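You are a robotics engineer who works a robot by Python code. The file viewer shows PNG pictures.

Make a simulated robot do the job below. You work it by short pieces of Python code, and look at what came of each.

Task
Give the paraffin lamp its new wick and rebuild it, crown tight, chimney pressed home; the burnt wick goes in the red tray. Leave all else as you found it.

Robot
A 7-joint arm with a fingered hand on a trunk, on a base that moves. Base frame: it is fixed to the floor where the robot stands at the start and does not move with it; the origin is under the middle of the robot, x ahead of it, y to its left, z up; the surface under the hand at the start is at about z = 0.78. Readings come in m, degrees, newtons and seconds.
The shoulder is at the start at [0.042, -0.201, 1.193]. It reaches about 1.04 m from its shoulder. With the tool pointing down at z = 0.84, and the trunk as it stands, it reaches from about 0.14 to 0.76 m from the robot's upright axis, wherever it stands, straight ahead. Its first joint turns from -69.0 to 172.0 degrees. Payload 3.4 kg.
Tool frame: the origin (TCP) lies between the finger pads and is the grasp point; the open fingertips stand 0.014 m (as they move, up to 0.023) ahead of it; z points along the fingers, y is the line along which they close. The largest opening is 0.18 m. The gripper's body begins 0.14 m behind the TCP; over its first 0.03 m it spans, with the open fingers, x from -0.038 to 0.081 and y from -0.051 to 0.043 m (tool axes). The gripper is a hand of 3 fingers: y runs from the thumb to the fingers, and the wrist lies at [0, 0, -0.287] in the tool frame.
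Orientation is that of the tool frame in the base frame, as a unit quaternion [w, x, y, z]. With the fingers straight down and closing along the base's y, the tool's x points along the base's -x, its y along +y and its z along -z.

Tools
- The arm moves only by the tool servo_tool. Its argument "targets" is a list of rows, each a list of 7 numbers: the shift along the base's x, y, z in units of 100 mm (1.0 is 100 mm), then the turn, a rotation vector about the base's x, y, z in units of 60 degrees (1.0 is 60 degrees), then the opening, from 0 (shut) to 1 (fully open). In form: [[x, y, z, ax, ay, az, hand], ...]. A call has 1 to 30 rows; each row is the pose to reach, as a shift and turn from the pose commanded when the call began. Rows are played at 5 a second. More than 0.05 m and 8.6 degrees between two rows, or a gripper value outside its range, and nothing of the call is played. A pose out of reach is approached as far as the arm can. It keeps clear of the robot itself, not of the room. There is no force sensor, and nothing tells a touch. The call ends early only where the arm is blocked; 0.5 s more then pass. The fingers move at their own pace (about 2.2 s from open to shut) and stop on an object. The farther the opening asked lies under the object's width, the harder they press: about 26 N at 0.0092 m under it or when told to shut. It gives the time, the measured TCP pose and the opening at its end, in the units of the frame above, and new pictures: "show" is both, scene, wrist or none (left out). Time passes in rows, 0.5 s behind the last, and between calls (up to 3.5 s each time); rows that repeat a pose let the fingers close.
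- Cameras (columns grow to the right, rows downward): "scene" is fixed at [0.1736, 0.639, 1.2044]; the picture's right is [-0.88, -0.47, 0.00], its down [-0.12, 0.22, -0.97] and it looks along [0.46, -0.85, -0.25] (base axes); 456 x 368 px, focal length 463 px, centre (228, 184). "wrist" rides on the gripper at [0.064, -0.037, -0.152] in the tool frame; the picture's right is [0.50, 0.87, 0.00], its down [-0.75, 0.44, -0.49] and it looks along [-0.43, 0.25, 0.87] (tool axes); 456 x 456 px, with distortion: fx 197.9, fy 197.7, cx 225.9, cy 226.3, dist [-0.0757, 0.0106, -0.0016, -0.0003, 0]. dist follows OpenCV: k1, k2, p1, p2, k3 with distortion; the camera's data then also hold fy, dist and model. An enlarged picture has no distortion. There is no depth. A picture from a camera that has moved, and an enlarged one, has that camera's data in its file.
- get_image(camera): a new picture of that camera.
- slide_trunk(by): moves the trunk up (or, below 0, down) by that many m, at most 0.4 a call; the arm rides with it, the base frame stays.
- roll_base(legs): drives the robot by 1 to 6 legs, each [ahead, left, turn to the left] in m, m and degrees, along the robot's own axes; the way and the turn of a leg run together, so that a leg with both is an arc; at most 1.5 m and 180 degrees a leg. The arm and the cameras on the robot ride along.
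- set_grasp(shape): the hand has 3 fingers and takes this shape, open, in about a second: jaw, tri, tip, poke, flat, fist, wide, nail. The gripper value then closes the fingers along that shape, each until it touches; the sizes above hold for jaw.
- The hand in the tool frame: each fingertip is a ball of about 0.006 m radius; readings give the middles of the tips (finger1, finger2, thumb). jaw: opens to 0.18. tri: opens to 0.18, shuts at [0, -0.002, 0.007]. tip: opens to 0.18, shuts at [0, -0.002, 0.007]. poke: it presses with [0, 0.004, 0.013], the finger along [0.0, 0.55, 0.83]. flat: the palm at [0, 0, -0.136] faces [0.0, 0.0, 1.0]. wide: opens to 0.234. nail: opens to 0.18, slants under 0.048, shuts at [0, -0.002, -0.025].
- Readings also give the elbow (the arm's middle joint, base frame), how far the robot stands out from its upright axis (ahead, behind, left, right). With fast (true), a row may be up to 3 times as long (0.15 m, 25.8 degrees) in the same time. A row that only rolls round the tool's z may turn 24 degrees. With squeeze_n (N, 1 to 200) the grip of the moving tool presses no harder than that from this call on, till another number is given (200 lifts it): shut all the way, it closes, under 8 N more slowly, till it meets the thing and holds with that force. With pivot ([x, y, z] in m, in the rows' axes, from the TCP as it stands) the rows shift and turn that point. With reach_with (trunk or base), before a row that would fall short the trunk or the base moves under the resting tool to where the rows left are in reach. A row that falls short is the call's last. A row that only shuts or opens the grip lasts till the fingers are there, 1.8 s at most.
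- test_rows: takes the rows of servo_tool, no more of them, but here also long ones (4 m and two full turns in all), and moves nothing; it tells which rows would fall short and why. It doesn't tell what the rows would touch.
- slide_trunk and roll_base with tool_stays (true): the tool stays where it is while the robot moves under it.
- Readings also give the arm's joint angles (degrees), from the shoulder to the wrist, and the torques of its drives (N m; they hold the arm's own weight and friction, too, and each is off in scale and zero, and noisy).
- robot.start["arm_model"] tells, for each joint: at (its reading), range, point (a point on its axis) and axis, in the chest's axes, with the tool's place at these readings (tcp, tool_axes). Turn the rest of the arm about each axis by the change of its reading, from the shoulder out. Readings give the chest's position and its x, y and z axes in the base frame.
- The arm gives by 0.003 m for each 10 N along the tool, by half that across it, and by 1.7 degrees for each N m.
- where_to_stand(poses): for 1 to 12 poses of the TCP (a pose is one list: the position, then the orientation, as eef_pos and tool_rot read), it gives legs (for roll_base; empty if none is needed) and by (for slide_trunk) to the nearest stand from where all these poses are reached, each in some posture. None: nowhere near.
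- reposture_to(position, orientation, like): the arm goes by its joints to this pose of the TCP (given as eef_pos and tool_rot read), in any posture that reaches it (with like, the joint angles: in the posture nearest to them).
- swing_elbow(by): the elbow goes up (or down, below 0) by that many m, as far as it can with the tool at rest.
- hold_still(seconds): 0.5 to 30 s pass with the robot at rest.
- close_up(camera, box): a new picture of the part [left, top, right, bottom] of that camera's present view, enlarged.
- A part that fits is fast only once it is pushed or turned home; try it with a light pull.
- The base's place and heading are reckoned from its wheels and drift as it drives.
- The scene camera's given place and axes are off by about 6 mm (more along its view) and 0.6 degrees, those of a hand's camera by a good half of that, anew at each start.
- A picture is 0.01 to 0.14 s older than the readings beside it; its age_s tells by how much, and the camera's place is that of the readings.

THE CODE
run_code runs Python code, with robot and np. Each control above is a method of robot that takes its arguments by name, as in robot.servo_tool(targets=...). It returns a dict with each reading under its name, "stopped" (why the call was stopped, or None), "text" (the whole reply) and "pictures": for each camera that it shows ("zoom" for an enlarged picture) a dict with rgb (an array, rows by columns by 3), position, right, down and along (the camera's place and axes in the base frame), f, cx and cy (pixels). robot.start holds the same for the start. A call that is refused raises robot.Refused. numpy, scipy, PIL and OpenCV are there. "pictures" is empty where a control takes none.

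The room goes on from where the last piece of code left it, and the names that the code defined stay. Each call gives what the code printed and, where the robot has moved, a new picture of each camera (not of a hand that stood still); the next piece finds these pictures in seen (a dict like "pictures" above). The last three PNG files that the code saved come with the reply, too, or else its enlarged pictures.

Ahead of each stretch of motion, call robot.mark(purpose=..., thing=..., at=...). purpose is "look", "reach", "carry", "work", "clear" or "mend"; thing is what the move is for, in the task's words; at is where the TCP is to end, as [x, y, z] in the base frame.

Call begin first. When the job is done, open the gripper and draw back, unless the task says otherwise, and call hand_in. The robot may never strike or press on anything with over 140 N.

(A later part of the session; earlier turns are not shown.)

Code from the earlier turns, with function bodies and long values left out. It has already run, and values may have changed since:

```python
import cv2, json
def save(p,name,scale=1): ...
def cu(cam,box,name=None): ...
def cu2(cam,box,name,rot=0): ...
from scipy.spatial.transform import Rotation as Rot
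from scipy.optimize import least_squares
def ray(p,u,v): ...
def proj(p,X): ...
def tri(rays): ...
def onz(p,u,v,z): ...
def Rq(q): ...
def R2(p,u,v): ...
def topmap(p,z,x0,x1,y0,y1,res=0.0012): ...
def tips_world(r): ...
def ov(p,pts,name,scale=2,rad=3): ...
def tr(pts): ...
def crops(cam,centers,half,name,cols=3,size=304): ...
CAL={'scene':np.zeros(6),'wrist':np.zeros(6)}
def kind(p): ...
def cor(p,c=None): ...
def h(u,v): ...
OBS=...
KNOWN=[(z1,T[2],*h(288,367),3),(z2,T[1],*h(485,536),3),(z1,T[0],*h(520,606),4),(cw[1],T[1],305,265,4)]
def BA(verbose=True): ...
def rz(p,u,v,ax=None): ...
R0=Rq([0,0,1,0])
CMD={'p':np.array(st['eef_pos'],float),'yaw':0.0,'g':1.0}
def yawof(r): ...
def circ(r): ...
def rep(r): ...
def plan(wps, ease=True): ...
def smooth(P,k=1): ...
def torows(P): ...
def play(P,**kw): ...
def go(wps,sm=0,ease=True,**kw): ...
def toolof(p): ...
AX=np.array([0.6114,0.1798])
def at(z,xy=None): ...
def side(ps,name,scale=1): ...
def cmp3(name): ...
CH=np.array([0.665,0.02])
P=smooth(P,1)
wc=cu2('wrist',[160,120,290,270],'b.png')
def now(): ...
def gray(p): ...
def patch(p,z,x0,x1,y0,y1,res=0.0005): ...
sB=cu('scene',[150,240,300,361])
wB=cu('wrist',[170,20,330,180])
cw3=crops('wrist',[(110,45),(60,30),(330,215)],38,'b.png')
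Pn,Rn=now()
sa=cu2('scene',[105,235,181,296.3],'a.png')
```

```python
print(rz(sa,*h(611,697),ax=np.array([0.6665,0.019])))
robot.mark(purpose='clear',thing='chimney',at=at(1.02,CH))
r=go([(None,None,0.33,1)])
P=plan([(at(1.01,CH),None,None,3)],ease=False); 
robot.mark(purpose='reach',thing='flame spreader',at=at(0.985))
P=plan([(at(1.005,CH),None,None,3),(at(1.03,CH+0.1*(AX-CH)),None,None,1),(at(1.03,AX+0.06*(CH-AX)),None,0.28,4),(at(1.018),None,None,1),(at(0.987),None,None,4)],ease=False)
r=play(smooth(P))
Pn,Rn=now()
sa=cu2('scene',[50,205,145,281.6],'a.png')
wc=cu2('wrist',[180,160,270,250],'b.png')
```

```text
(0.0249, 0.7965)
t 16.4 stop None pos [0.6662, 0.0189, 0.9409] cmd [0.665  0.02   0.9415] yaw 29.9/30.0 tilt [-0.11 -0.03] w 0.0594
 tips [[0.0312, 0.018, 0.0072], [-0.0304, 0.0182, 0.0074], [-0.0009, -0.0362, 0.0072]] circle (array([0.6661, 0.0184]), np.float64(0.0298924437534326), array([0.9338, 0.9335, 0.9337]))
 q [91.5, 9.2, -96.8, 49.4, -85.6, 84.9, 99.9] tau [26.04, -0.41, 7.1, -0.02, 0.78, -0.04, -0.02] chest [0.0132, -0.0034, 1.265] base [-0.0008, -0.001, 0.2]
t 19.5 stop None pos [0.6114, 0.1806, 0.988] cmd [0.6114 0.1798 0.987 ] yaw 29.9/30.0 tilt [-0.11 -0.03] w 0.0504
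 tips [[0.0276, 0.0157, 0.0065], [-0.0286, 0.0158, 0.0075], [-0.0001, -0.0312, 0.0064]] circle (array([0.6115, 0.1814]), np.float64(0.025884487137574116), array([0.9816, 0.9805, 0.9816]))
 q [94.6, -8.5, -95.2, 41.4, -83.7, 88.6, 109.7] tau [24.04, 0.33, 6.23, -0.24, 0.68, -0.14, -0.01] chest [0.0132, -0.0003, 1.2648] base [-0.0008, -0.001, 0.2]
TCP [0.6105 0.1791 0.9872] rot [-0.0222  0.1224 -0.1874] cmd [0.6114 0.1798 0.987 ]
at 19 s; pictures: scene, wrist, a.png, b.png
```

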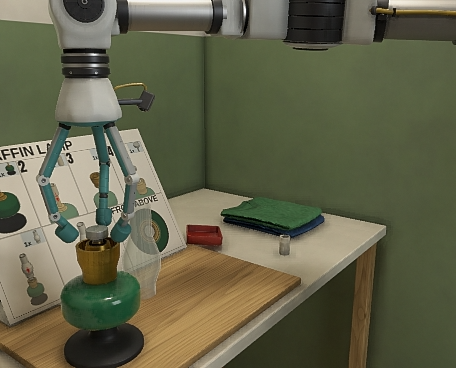

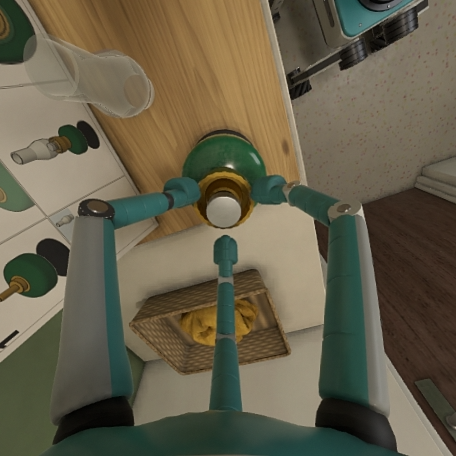

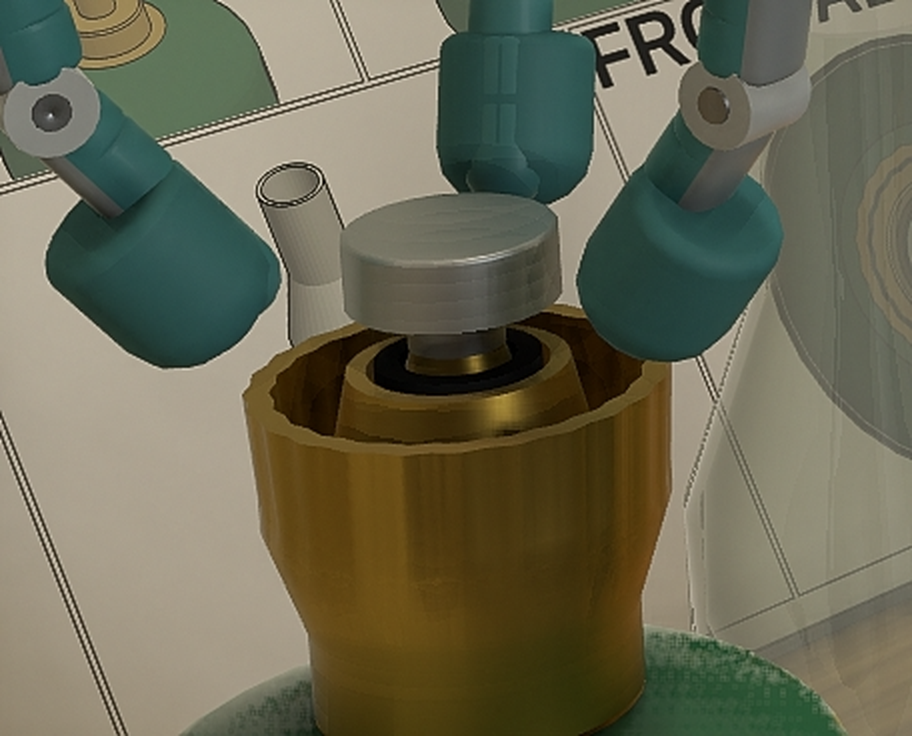

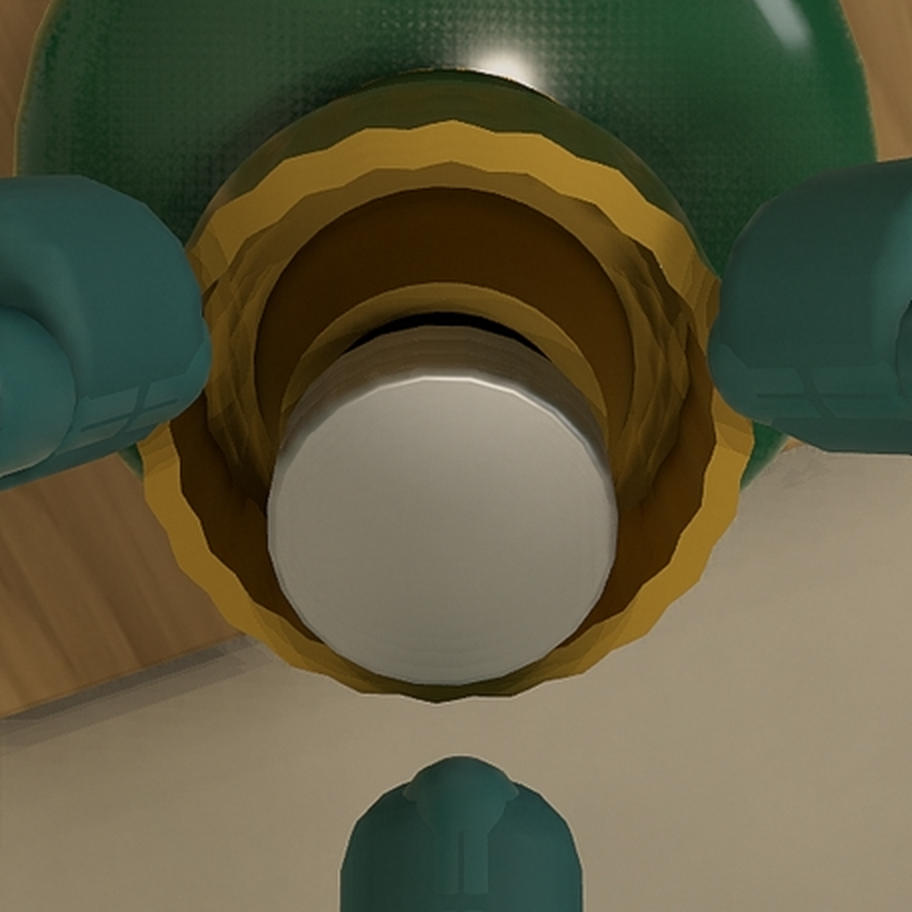

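```python
Pt,Rt=toolof(wc)
X=onz(cor(wc),*h(442.5,531),0.9838); print('head',X,'rel',X-Pt)
X=onz(cor(wc),*h(447,412),0.961); print('gallery',X,'rel',X-Pt)
print(tri([R2(cor(wc),442.5,531),R2(cor(sa),450,229)]))
T3=tips_world(r); ov(cor(sa),T3,'a.png'); ov(cor(wc),np.vstack([Pt+Rt.apply(np.array(r['fingertips'])),Pt+[0,0,-0.0034]]),'b.png')
```

```text
head [0.612  0.18   0.9838] rel [ 0.0015  0.001  -0.0034]
gallery [0.6108 0.1785 0.961 ] rel [ 0.0003 -0.0005 -0.0262]
(array([0.6117, 0.1799, 0.9834]), [0.0004593750760757813, 0.0004593750760757015])
at 19 s; pictures: a.png, b.png
```

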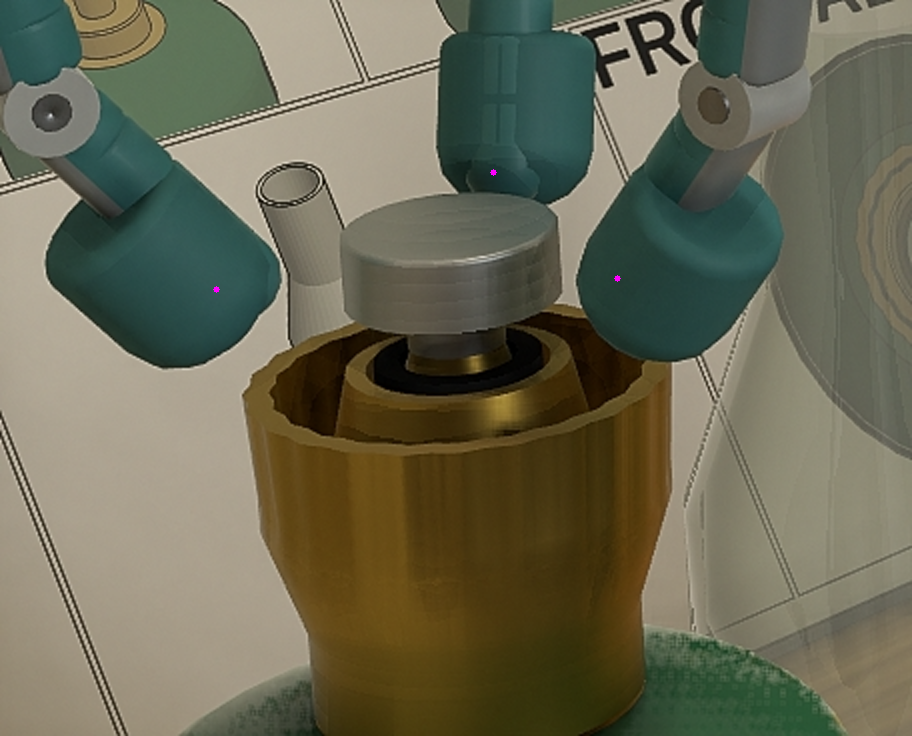

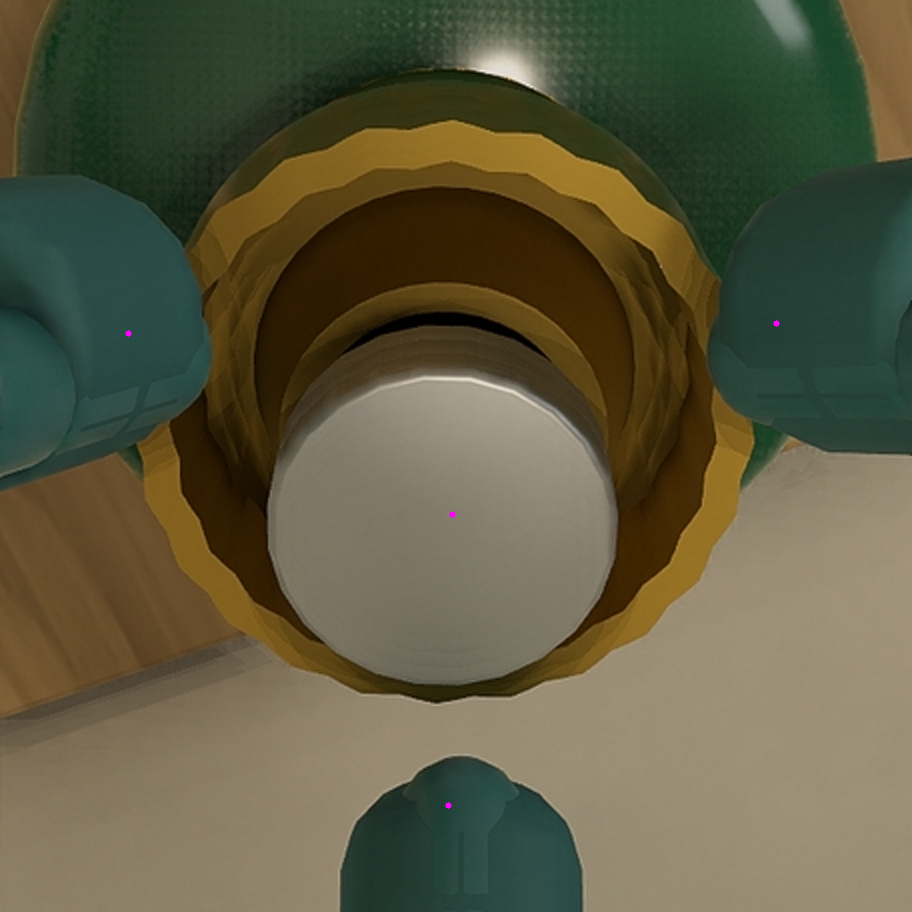

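```python
def nomtips(r):
    t=np.array(r['fingertips']); rad=np.hypot(t[:,0],t[:,1]).mean()
    return np.array([[rad*np.cos(a),rad*np.sin(a),0.007] for a in np.radians([30,150,270])])
nt=nomtips(r); TW=Pt+Rt.apply(nt)
KNOWN+= [(wc,TW[0],*h(781,345),2.5),(wc,TW[1],*h(461,819),1.5),(wc,TW[2],*h(138,350),2.5)]
OBS['spr'].append((wc,*h(442.5,531),1)); OBS['spr'].append((sa,*h(450,229),1))
OBS['c_in_br'].append((cw3[0],271,279,1.5))
def BA(verbose=True):
    names=list(OBS)
    views={}
    for n in names:
        for p,u,v,s in OBS[n]:
            if kind(p)=='wrist': views.setdefault(tuple(np.round(p['position'],4)),len(views))
    nv=len(views)
    X0=[tri([ray(cor(p),u,v) for p,u,v,s in OBS[n]])[0] for n in names]
    def cam(p,x):
        c={'scene':x[:6],'wrist':x[6:12].copy()}
        if kind(p)=='wrist':
            j=views[tuple(np.round(p['position'],4))]; c['wrist']+=x[12+6*j:18+6*j]
        return cor(p,c)
    o=12+6*nv
    def res(x):
        c={'scene':x[:6],'wrist':x[6:12]}
        r=list(x[:3]/np.radians(.6))+list(x[3:6]/[.006,.006,.01])+list(x[6:9]/np.radians(.35))+list(x[9:12]/[.0035,.0035,.005])
        r+=list(x[12:o]/np.tile([np.radians(.1)]*3+[.0007]*3,nv))
        for i,n in enumerate(names):
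            for p,u,v,s in OBS[n]: r+=list((proj(cam(p,x),x[o+3*i:o+3+3*i])[0]-[u,v])/s)
        for p,X,u,v,s in KNOWN: r+=list((proj(cor(p,c),X)[0]-[u,v])/s)
        return np.array(r)
    s=least_squares(res,np.concatenate([CAL['scene'],CAL['wrist'],np.zeros(6*nv)]+X0),x_scale=0.01,loss='soft_l1',f_scale=2)
    CAL['scene']=s.x[:6];CAL['wrist']=s.x[6:12]
    sd=np.sqrt(np.diag(np.linalg.inv(s.jac.T@s.jac)))
    PT={n:s.x[o+3*i:o+3+3*i] for i,n in enumerate(names)}
    if verbose:
        for k in CAL: print(k,np.degrees(CAL[k][:3]),CAL[k][3:])
        print('views',s.x[12:o].reshape(-1,6)*([57.3]*3+[1000]*3))
        for i,n in enumerate(names): print(n,PT[n],sd[o+3*i:o+3+3*i],[np.round(proj(cam(p,s.x),PT[n])[0]-[u,v],1).tolist() for p,u,v,_ in OBS[n]])
        print([np.round(proj(cor(p),X)[0]-[u,v],1).tolist() for p,X,u,v,_ in KNOWN])
    return PT
PT=BA()
X=onz(cor(wc),*h(442.5,531),0.9838); print('head',X,'rel',X-Pt)
```

```text
scene [ 0.244   0.7    -0.1045] [0.0062 0.003  0.0008]
wrist [0.0709 0.0634 0.3834] [ 0.0005 -0.0004 -0.0017]
views [[-0.0326 -0.0492  0.0114 -0.622   0.0373  0.4202]
 [-0.013  -0.0123  0.0023 -0.2219  0.9751 -0.1127]
 [-0.0162  0.0164  0.001   0.2665  0.2629  0.0212]
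 [ 0.0118  0.0192  0.0254  0.2157 -0.1317  0.0006]]
bc [ 0.429  -0.1832  0.797 ] [0.0016 0.0021 0.0021] [[1.4, 0.0], [-0.3, 1.3]]
c_in_bl [0.7805 0.2016 0.809 ] [0.0014 0.0011 0.002 ] [[-0.0, -0.2], [-0.4, -0.6], [0.5, 1.1]]
c_out_bl [0.7792 0.2107 0.8024] [0.0014 0.0011 0.0021] [[0.2, 0.3], [0.5, 1.1], [-0.3, -0.6]]
c_in_tr [ 0.8428 -0.2155  1.0356] [0.0023 0.0018 0.002 ] [[-0.3, -0.4], [0.0, -0.5]]
wick [ 0.5151 -0.3167  0.825 ] [0.0017 0.0022 0.002 ] [[0.3, 0.0], [-0.1, 0.3]]
spr [0.6117 0.1788 0.9831] [0.0006 0.0006 0.0009] [[-0.1, 0.6], [-0.4, -0.6], [0.0, -0.5], [0.1, 0.1], [-0.3, -0.7]]
cF [ 0.8034 -0.0559  0.9217] [0.0017 0.0013 0.002 ] [[1.1, 1.0], [-0.5, 1.8], [0.2, 0.3]]
chim [0.6121 0.1786 1.1136] [0.0006 0.0007 0.0007] [[-0.2, 0.7], [0.6, 0.2]]
c_in_br [ 0.7141 -0.1937  0.8087] [0.0015 0.0018 0.0024] [[-0.0, -0.2], [-0.4, 0.1], [0.3, -0.2]]
[[1.4, 0.3], [-4.4, -0.5], [-0.7, -0.6], [3.4, 5.2], [0.9, 0.2], [0.2, -1.4], [-1.8, -0.7]]
head [0.6116 0.178  0.9838] rel [ 0.0011 -0.0011 -0.0034]
at 19 s; pictures: none, as the robot has not moved
```

```python
AX=np.array([0.6118,0.1787]); AXC=np.array([0.6125,0.1788])
r=go([(at(0.984,AXC),None,0.22,2),(None,None,0.0,1)],squeeze_n=10)
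Pn,Rn=now()
BL=[50,205,145,281.6]; BW=[180,160,270,250]
sa=cu2('scene',BL,'a.png')
wc=cu2('wrist',BW,'b.png')
```

```text
t 21.3 stop None pos [0.612, 0.1792, 0.9847] cmd [0.6125 0.1788 0.984 ] yaw 29.9/30.0 tilt [-0.11 -0.03] w 0.0268
 tips [[0.0157, 0.0094, 0.007], [-0.0165, 0.011, 0.007], [-0.0001, -0.019, 0.0071]] circle (array([0.6127, 0.1797]), np.float64(0.013059722755759529), array([0.9777, 0.9777, 0.9776]))
 q [94.4, -8.6, -95.4, 40.9, -83.8, 88.4, 109.3] tau [24.45, 0.08, 6.72, -0.13, 0.71, -0.11, 0.05] chest [0.0132, -0.0004, 1.2648] base [-0.0008, -0.001, 0.2]
TCP [0.6119 0.1777 0.9842] rot [-0.0462  0.2114 -0.0522] cmd [0.6125 0.1788 0.984 ]
at 21 s; pictures: scene, wrist, a.png, b.png
```

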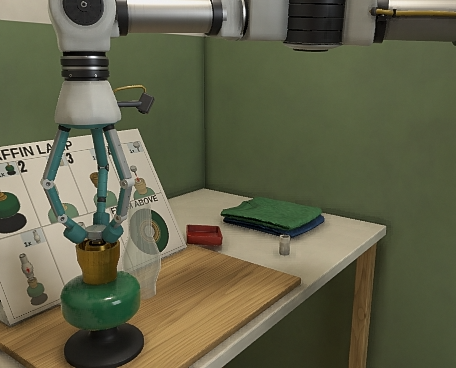

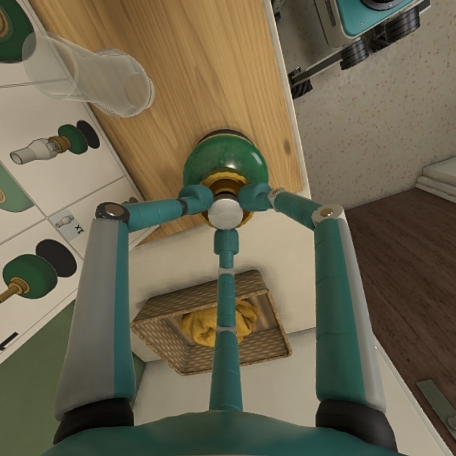

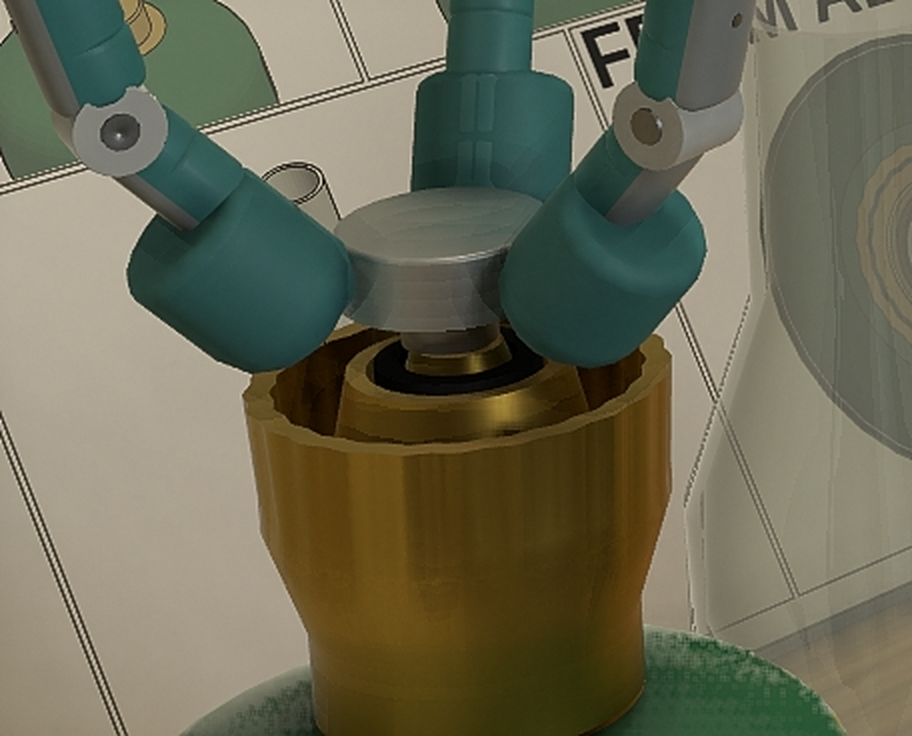

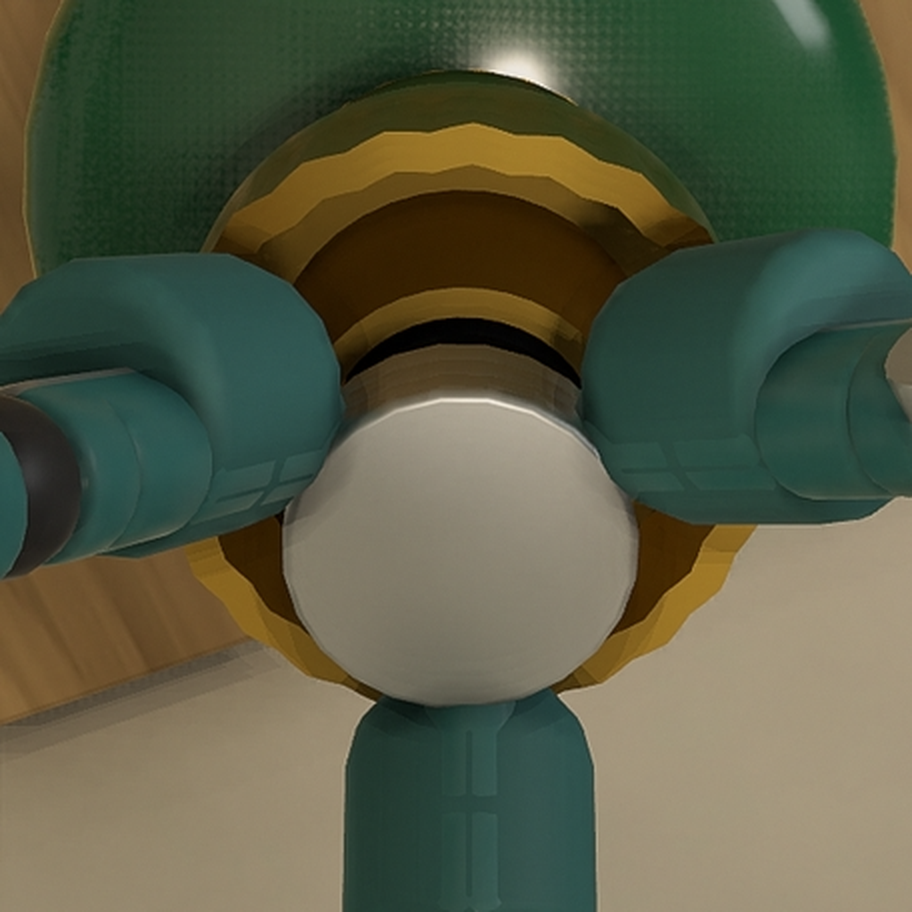

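```python
SP_grip_w=wc
robot.mark(purpose='carry',thing='flame spreader',at=[0.515,-0.316,0.845])
r=play(smooth(plan([(at(0.996,AXC),None,None,3),(at(1.045,AXC),None,None,5)],ease=False)))
Pn,Rn=now()
sa=cu2('scene',[45,170,150,262],'a.png')
wc=cu2('wrist',BW,'b.png')
sb=cu2('scene',[165,205,305,275],'c.png')
```

```text
t 23.4 stop None pos [0.6122, 0.1802, 1.0462] cmd [0.6125 0.1788 1.045 ] yaw 29.9/30.0 tilt [-0.11 -0.03] w 0.0267
 tips [[0.0157, 0.0094, 0.007], [-0.0165, 0.011, 0.007], [-0.0001, -0.019, 0.0071]] circle (array([0.6129, 0.1807]), np.float64(0.01305972275576408), array([1.0392, 1.0392, 1.0391]))
 q [99.1, -9.2, -93.3, 39.3, -81.8, 93.0, 108.4] tau [24.7, 0.8, 5.87, -0.78, 0.8, 0.0, 0.03] chest [0.0131, -0.0004, 1.2648] base [-0.0008, -0.001, 0.2]
TCP [0.6119 0.1787 1.0455] rot [0.0143 0.1913 0.0112] cmd [0.6125 0.1788 1.045 ]
at 23 s; pictures: scene, wrist, a.png, b.png, c.png
```

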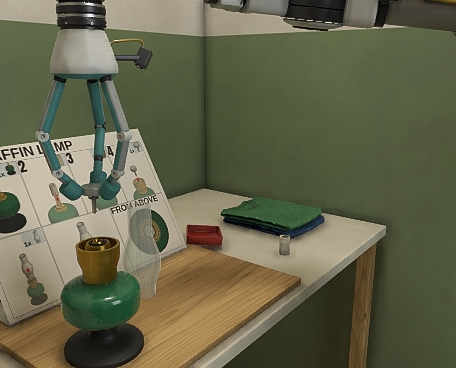

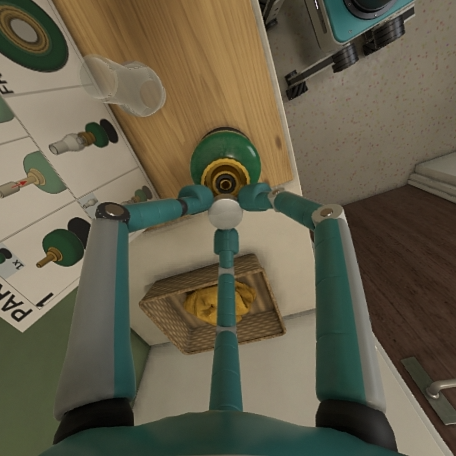

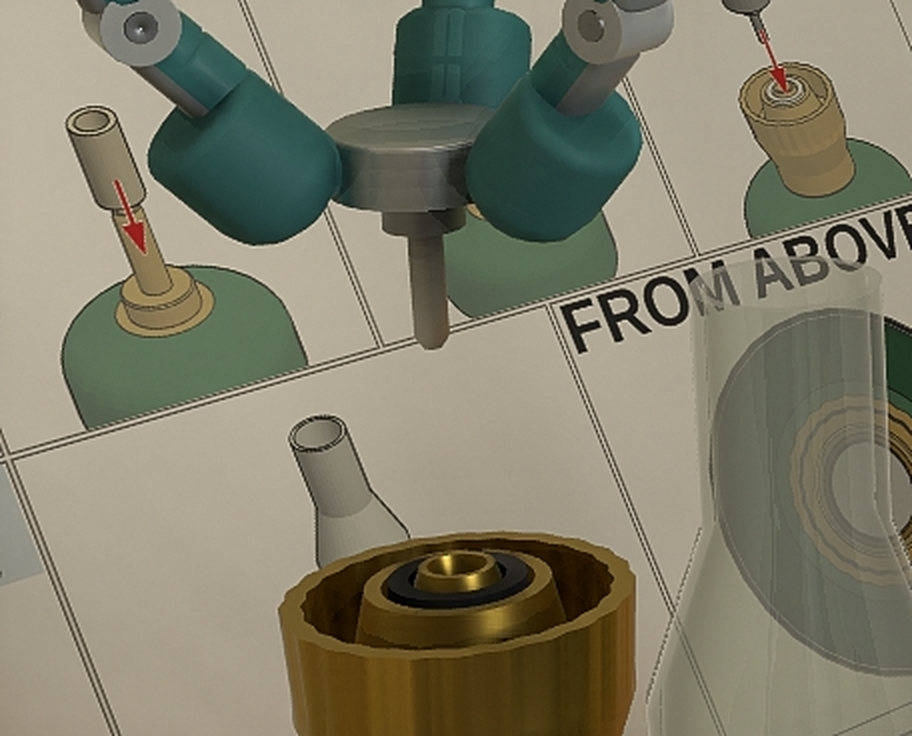

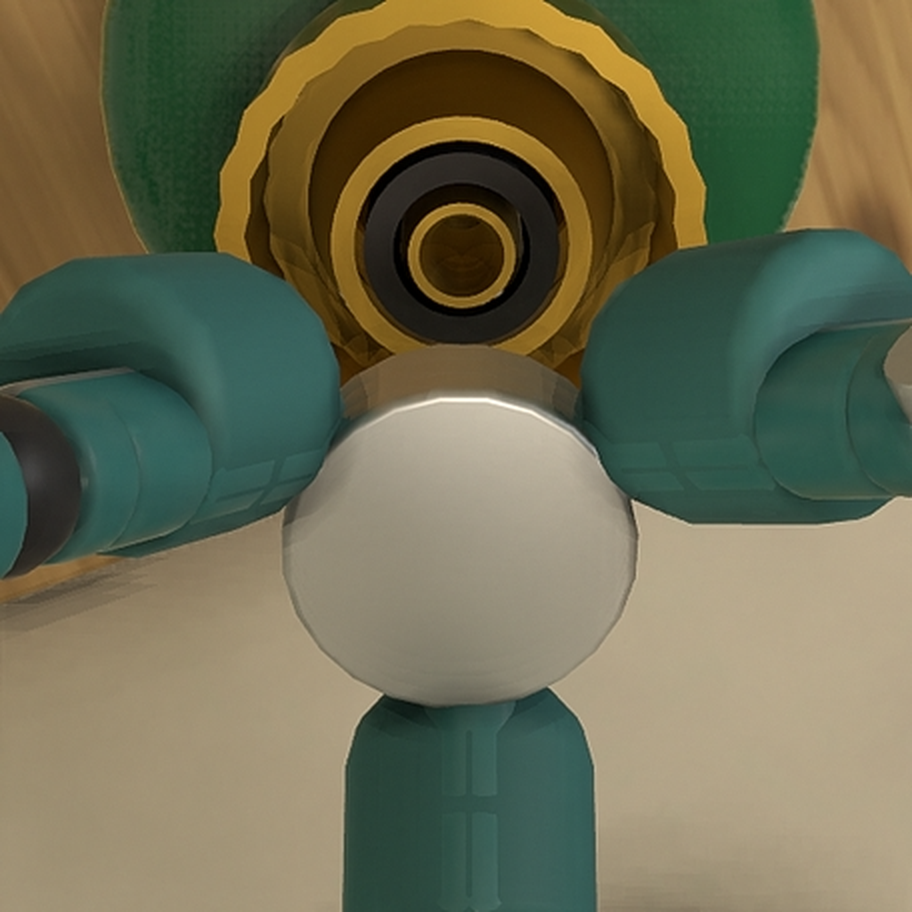

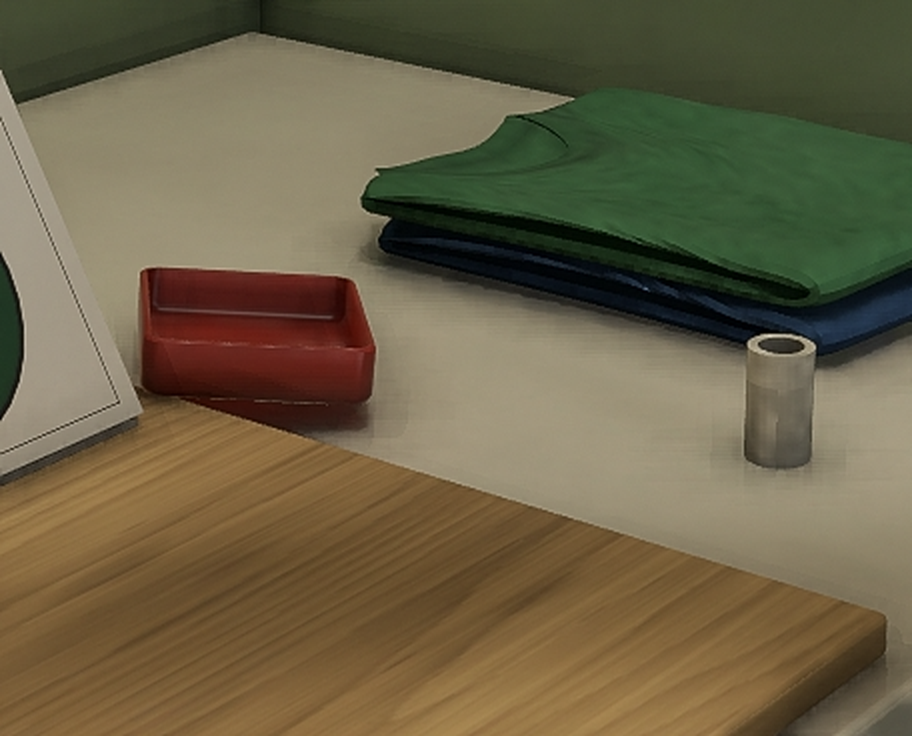

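```python
print('stem tip',rz(sa,*h(432,349)),'stem',rz(sa,*h(413,290)),rz(sa,*h(447,290)),'collar',rz(sa,*h(383,226)),rz(sa,*h(467,223)),'tube top',rz(sa,*h(420,566)),rz(sa,*h(496,561)),'head bot',rz(sa,*h(335,192)))
Pt,Rt=toolof(wc); X=onz(cor(wc),*h(462,255),0.9655); print('tube',X,X-Pt)
OBS['tube']=[(wc,*h(462,255),1),(sa,*h(458,563),1.5)]
NW=np.array([0.5151,-0.3167])
P=plan([(at(1.045,[0.585,0.10]),None,None,3),(at(1.02,[0.55,-0.05]),None,None,4),(at(0.94,[0.52,-0.27]),None,None,6),(at(0.91,NW),None,None,2),(at(0.892,NW),None,None,2)],ease=False)
P=smooth(P,2)
print(robot.test_rows(targets=[[float(x) for x in q] for q in torows(P)])['text'])
r=play(P)
Pn,Rn=now()
BN=[247,200,323,261.3]
sa=cu2('scene',BN,'a.png')
wc=cu2('wrist',BW,'b.png')
```

```text
stem tip (-0.0017, 1.0052) stem (-0.0042, 1.016) (0.0014, 1.0155) collar (-0.0084, 1.0278) (0.0055, 1.0272) tube top (-0.0062, 0.9658) (0.0066, 0.9654) head bot (-0.0157, 1.0344)
tube [0.6109 0.1781 0.9655] [-0.0011 -0.0005 -0.08  ]
every row is in reach
fingertips at the last pose, as now bent (base frame): [[0.497, -0.317, 0.886], [0.525, -0.299, 0.886], [0.525, -0.332, 0.886]]
t 27.8 stop None pos [0.515, -0.3174, 0.8925] cmd [ 0.5151 -0.3167  0.892 ] yaw 29.9/30.0 tilt [-0.11 -0.03] w 0.026
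 tips [[0.0148, 0.0083, 0.007], [-0.0175, 0.0097, 0.0067], [-0.0001, -0.0196, 0.0076]] circle (array([ 0.5169, -0.3172]), np.float64(0.012896888816678833), array([0.8855, 0.8858, 0.8849]))
 q [90.7, 62.0, -100.2, 94.2, -91.5, 79.3, 92.4] tau [17.44, -0.87, 9.24, 0.15, 0.86, 0.02, -0.01] chest [0.0108, -0.007, 1.2597] base [-0.0008, -0.001, 0.2]
TCP [ 0.5139 -0.3187  0.8919] rot [-0.0818  0.1342 -0.103 ] cmd [ 0.5151 -0.3167  0.892 ]
at 28 s; pictures: scene, wrist, a.png, b.png
```

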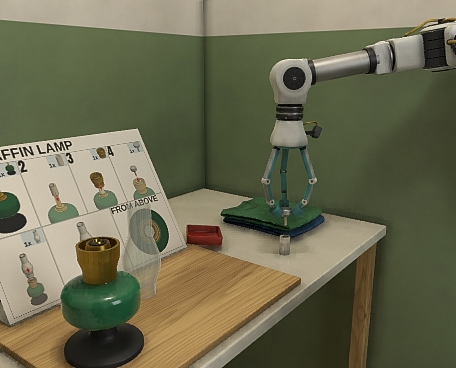

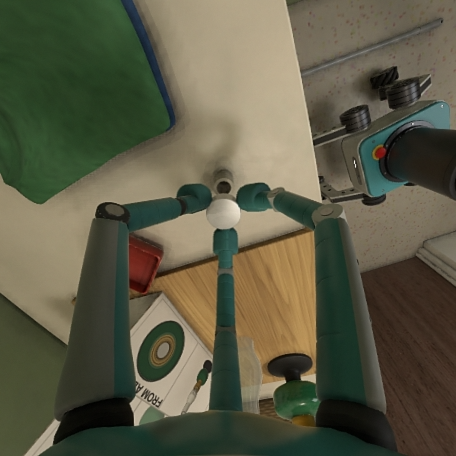

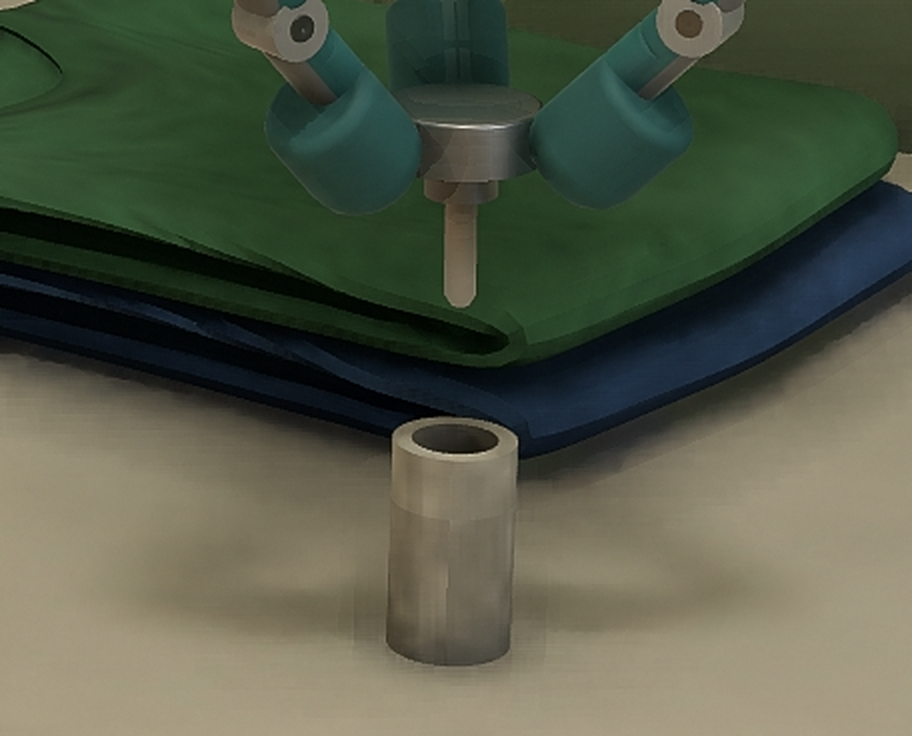

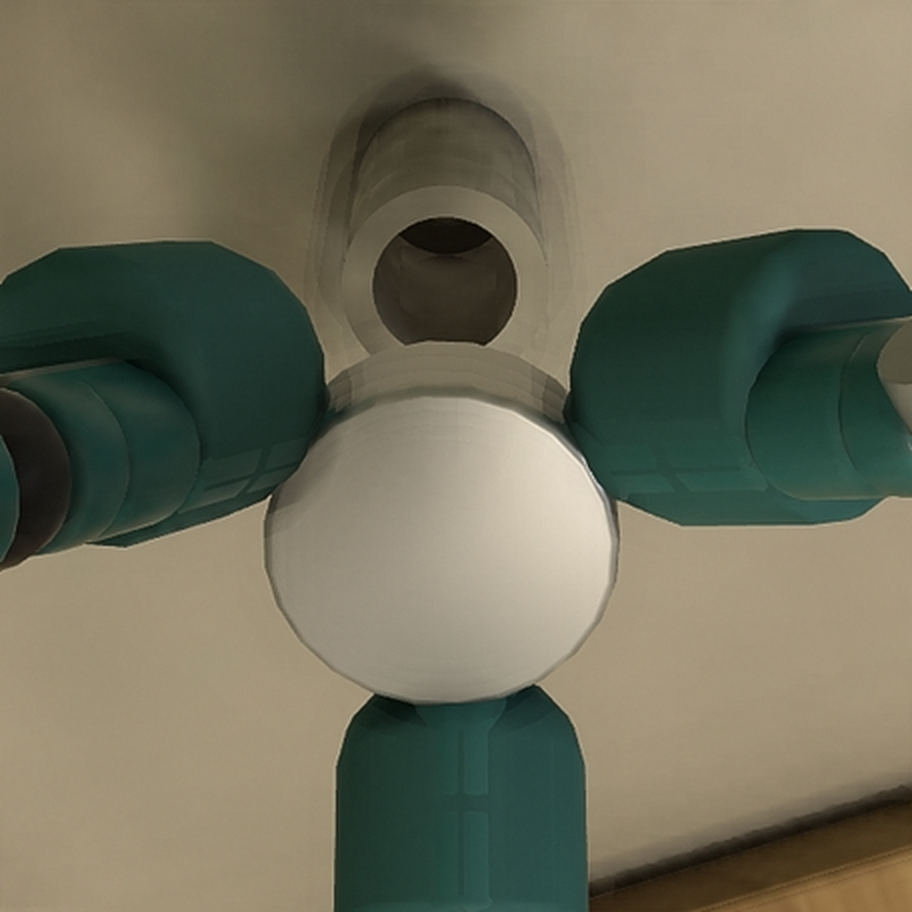

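```python
Pt,Rt=toolof(wc)
Xh,e=tri([R2(cor(wc),441.5,551),R2(cor(sa),465,106)]); print('head',Xh,e,Xh-Pt)
Xw,e=tri([R2(cor(wc),445,286),R2(cor(sa),455,438)]); print('wick',Xw,e,Xw-Pt)
Xh2=onz(cor(wc),*h(441.5,551),Pt[2]-0.0007); print('head wrist only',Xh2)
for z in (0.823,0.825,0.827): print(onz(cor(wc),*h(445,286),z))
print([rz(sa,*h(*q),ax=Xw[:2]) for q in [(460,306),(461,185),(465,106),(455,438),(448,644),(392,438),(519,438)]])
```

```text
head [ 0.5159 -0.3189  0.8907] [0.0004261976330956808, 0.00042619763309568716] [ 0.002  -0.0002 -0.0011]
wick [ 0.5155 -0.3201  0.8235] [0.0008334082916082544, 0.0008334082916084416] [ 0.0016 -0.0014 -0.0683]
head wrist only [ 0.5154 -0.3192  0.8912]
[ 0.5148 -0.3202  0.823 ]
[ 0.5144 -0.3208  0.825 ]
[ 0.5141 -0.3213  0.827 ]
[(-0.0008, 0.8506), (-0.0014, 0.8748), (-0.0012, 0.8906), (-0.0008, 0.8237), (-0.0007, 0.7812), (-0.0129, 0.8231), (0.0114, 0.8244)]
at 28 s; pictures: none, as the robot has not moved
```

```python
NWC=NW+[-0.0005,-0.0012]
r=play(smooth(plan([(at(0.872,NWC),None,None,2),(at(0.845,NWC),None,None,4)],ease=False)))
Pn,Rn=now()
sa=cu2('scene',BN,'a.png')
wc=cu2('wrist',BW,'b.png')
```

```text
t 29.6 stop None pos [0.5154, -0.3191, 0.8458] cmd [ 0.5146 -0.3179  0.845 ] yaw 29.9/30.0 tilt [-0.11 -0.03] w 0.0265
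 tips [[0.0148, 0.0083, 0.007], [-0.0175, 0.0097, 0.0067], [0.0002, -0.0194, 0.0065]] circle (array([ 0.5173, -0.3188]), np.float64(0.012838762874050539), array([0.8388, 0.8391, 0.8393]))
 q [87.2, 60.8, -102.6, 92.1, -93.1, 73.9, 92.0] tau [17.0, 1.18, 8.65, 1.08, 0.72, -0.13, 0.0] chest [0.0108, -0.007, 1.2601] base [-0.0008, -0.001, 0.2]
TCP [ 0.5142 -0.3201  0.8457] rot [-0.1039  0.238  -0.032 ] cmd [ 0.5146 -0.3179  0.845 ]
at 30 s; pictures: scene, wrist, a.png, b.png
```

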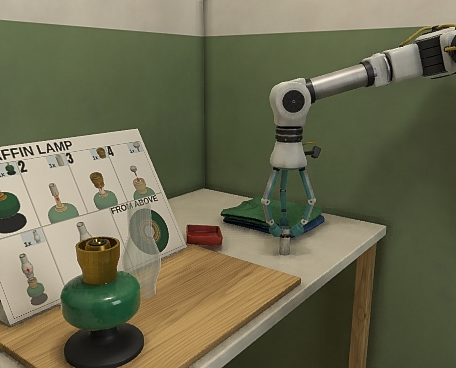

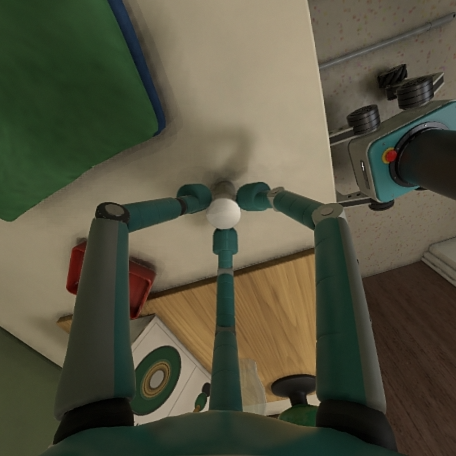

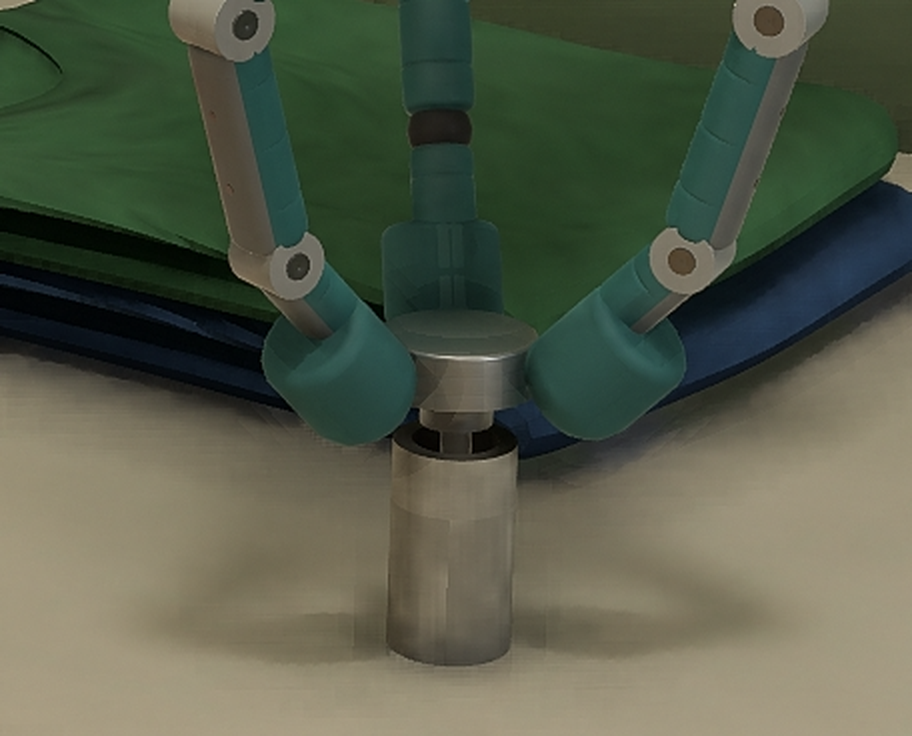

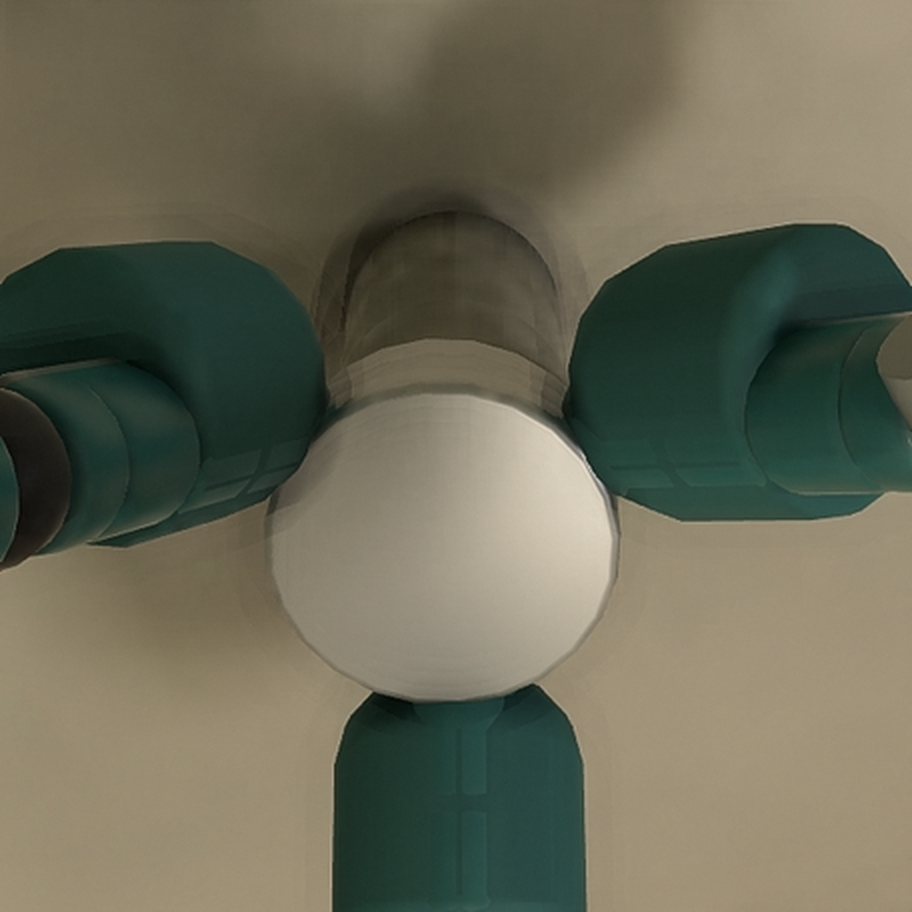

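```python
r=go([(at(0.8352,NWC),None,None,3)])
sa0=cu('scene',BN)
r=go([(None,None,0.27,1)])
sa=cu('scene',BN); side([sa0,sa],'a.png',1.5)
wc=cu2('wrist',BW,'b.png')
Pn,Rn=now()
```

```text
t 30.7 stop None pos [0.5147, -0.3179, 0.836] cmd [ 0.5146 -0.3179  0.8352] yaw 29.9/30.0 tilt [-0.11 -0.03] w 0.0275
 tips [[0.0148, 0.0083, 0.007], [-0.0175, 0.0097, 0.0067], [-0.0006, -0.0189, 0.0073]] circle (array([ 0.5163, -0.3173]), np.float64(0.012647856432527497), array([0.829 , 0.8293, 0.8287]))
 q [86.4, 60.5, -102.7, 91.6, -93.4, 73.0, 91.9] tau [16.31, 1.23, 8.47, 0.83, 0.62, -0.13, 0.02] chest [0.0106, -0.0069, 1.2602] base [-0.0008, -0.001, 0.2]
t 32.0 stop None pos [0.5154, -0.3179, 0.8359] cmd [ 0.5146 -0.3179  0.8352] yaw 29.9/30.0 tilt [-0.11 -0.03] w 0.0492
 tips [[0.0258, 0.0155, 0.0072], [-0.0263, 0.0144, 0.007], [0.0005, -0.0308, 0.007]] circle (array([ 0.5156, -0.3184]), np.float64(0.02429698871461436), array([0.8288, 0.8289, 0.8289]))
 q [86.3, 60.5, -102.7, 91.5, -93.4, 73.0, 91.9] tau [17.71, 0.23, 8.7, 0.83, 0.74, -0.03, 0.03] chest [0.0108, -0.0069, 1.2601] base [-0.0008, -0.001, 0.2]
TCP [ 0.5147 -0.3185  0.8348] rot [ 0.0231  0.2496 -0.1148] cmd [ 0.5146 -0.3179  0.8352]
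at 32 s; pictures: scene, wrist, a.png, b.png
```

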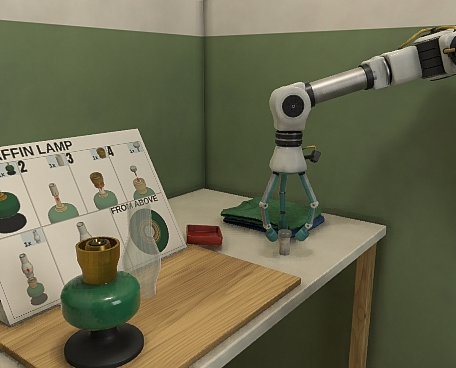

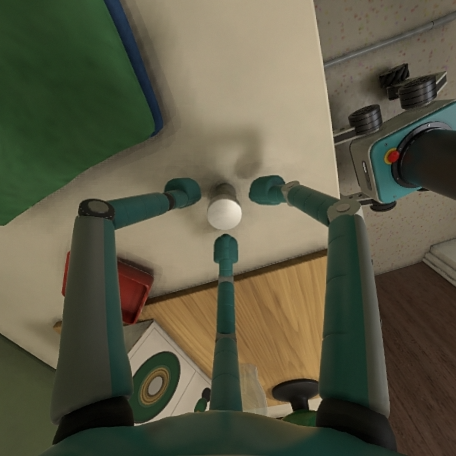

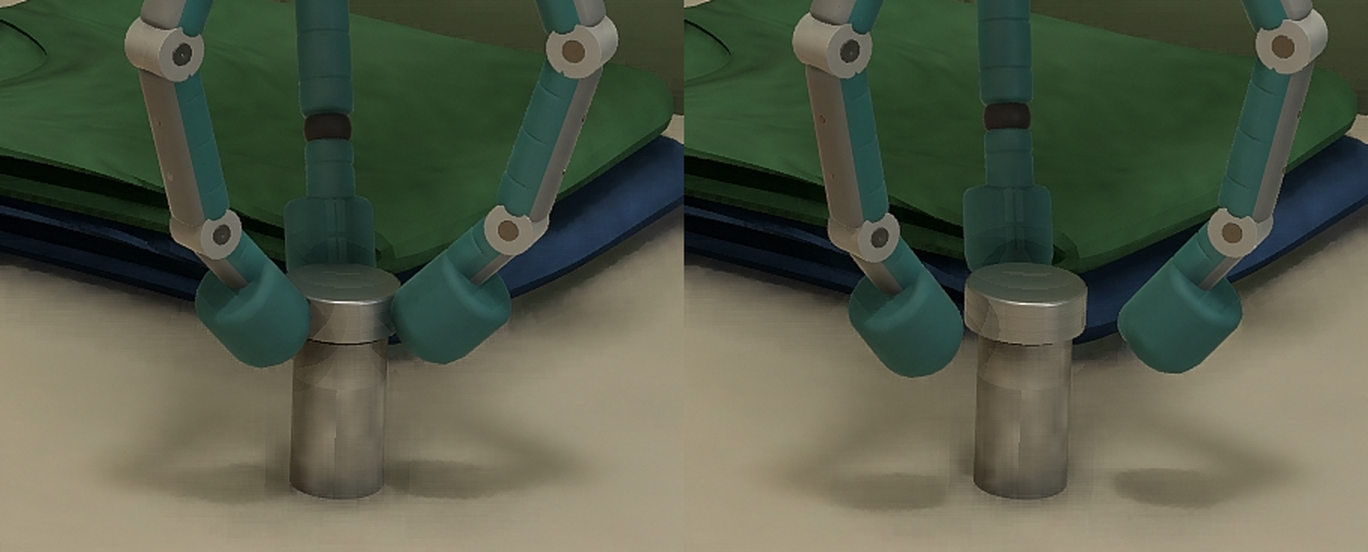

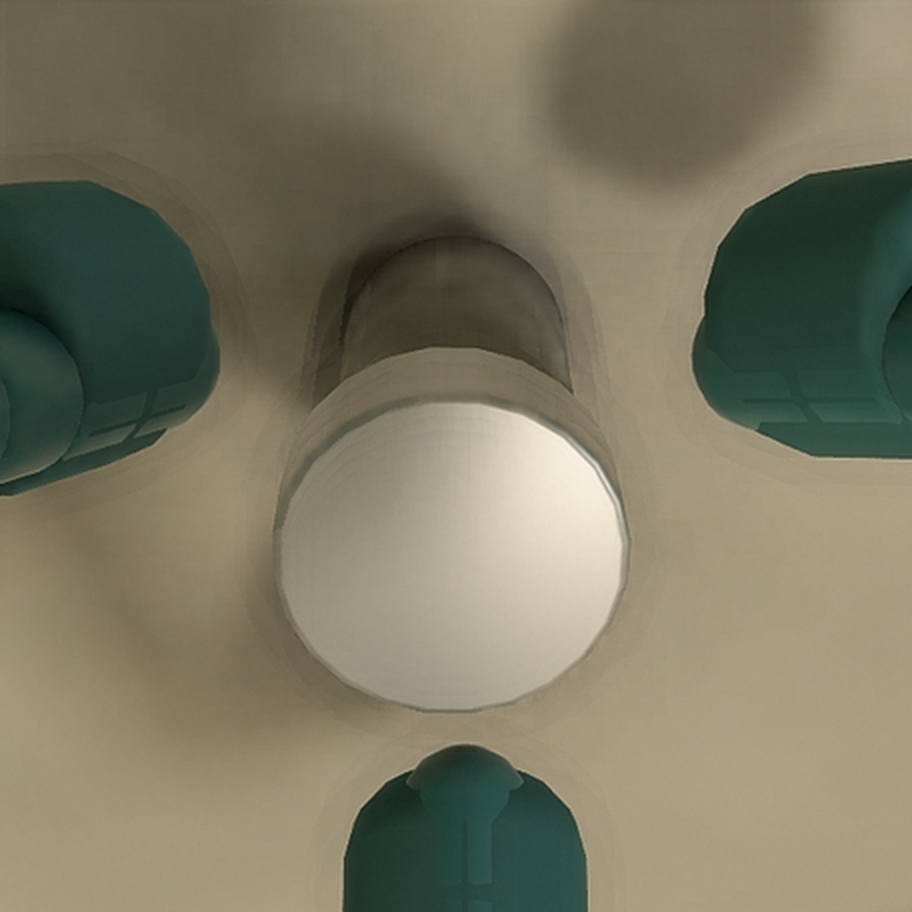

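```python
SP_NW_w=wc
robot.mark(purpose='clear',thing='flame spreader',at=at(0.88,NWC))
r=go([(at(0.875,NWC),None,None,2)],ease=False)
robot.mark(purpose='reach',thing='crown',at=at(0.958,AXC))
P=plan([(at(0.95,[0.525,-0.25]),18,0.3,3),(at(1.02,[0.555,-0.04]),-6,0.38,5),(at(1.02,[0.60,0.15]),-22,0.44,5),(at(1.005,AXC),-25,0.44,2),(at(0.958,AXC),None,None,4)],ease=False)
P=smooth(P,1)
print(robot.test_rows(targets=[[float(x) for x in q] for q in torows(P)])['text'])
r=play(P)
Pn,Rn=now()
BC=[50,222,145,298.6]; BW2=[160,140,290,270]
sa=cu2('scene',BC,'a.png')
wc=cu2('wrist',BW2,'b.png')
```

```text
t 32.9 stop None pos [0.5155, -0.3187, 0.8768] cmd [ 0.5146 -0.3179  0.875 ] yaw 29.9/30.0 tilt [-0.11 -0.03] w 0.0495
 tips [[0.0269, 0.015, 0.007], [-0.0263, 0.0144, 0.007], [0.0005, -0.0308, 0.007]] circle (array([ 0.5152, -0.3192]), np.float64(0.024526661039859135), array([0.8699, 0.8698, 0.8698]))
 q [89.3, 61.7, -100.8, 93.5, -92.1, 77.4, 92.2] tau [17.36, -0.12, 9.13, 0.83, 0.86, 0.0, 0.04] chest [0.0108, -0.007, 1.2601] base [-0.0008, -0.001, 0.2]
every row is in reach
fingertips at the last pose, as now bent (base frame): [[0.595, 0.204, 0.952], [0.643, 0.182, 0.952], [0.6, 0.151, 0.952]]
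t 37.2 stop None pos [0.6127, 0.1791, 0.9593] cmd [0.6125 0.1788 0.958 ] yaw -24.7/-25.0 tilt [-0.25 -0.06] w 0.0793
 tips [[0.0407, 0.0214, 0.0072], [-0.0411, 0.022, 0.0075], [-0.0001, -0.0462, 0.0066]] circle (array([0.613, 0.179]), np.float64(0.04026803669541863), array([0.9522, 0.9516, 0.9528]))
 q [93.0, -8.8, -97.0, 40.7, -83.6, 86.5, 163.9] tau [24.17, -0.42, 6.31, 0.07, 0.74, -0.19, 0.07] chest [0.0132, -0.0001, 1.2627] base [-0.0008, -0.001, 0.2]
TCP [0.6126 0.1794 0.9586] rot [0.0653 0.2815 0.1151] cmd [0.6125 0.1788 0.958 ]
at 37 s; pictures: scene, wrist, a.png, b.png
```

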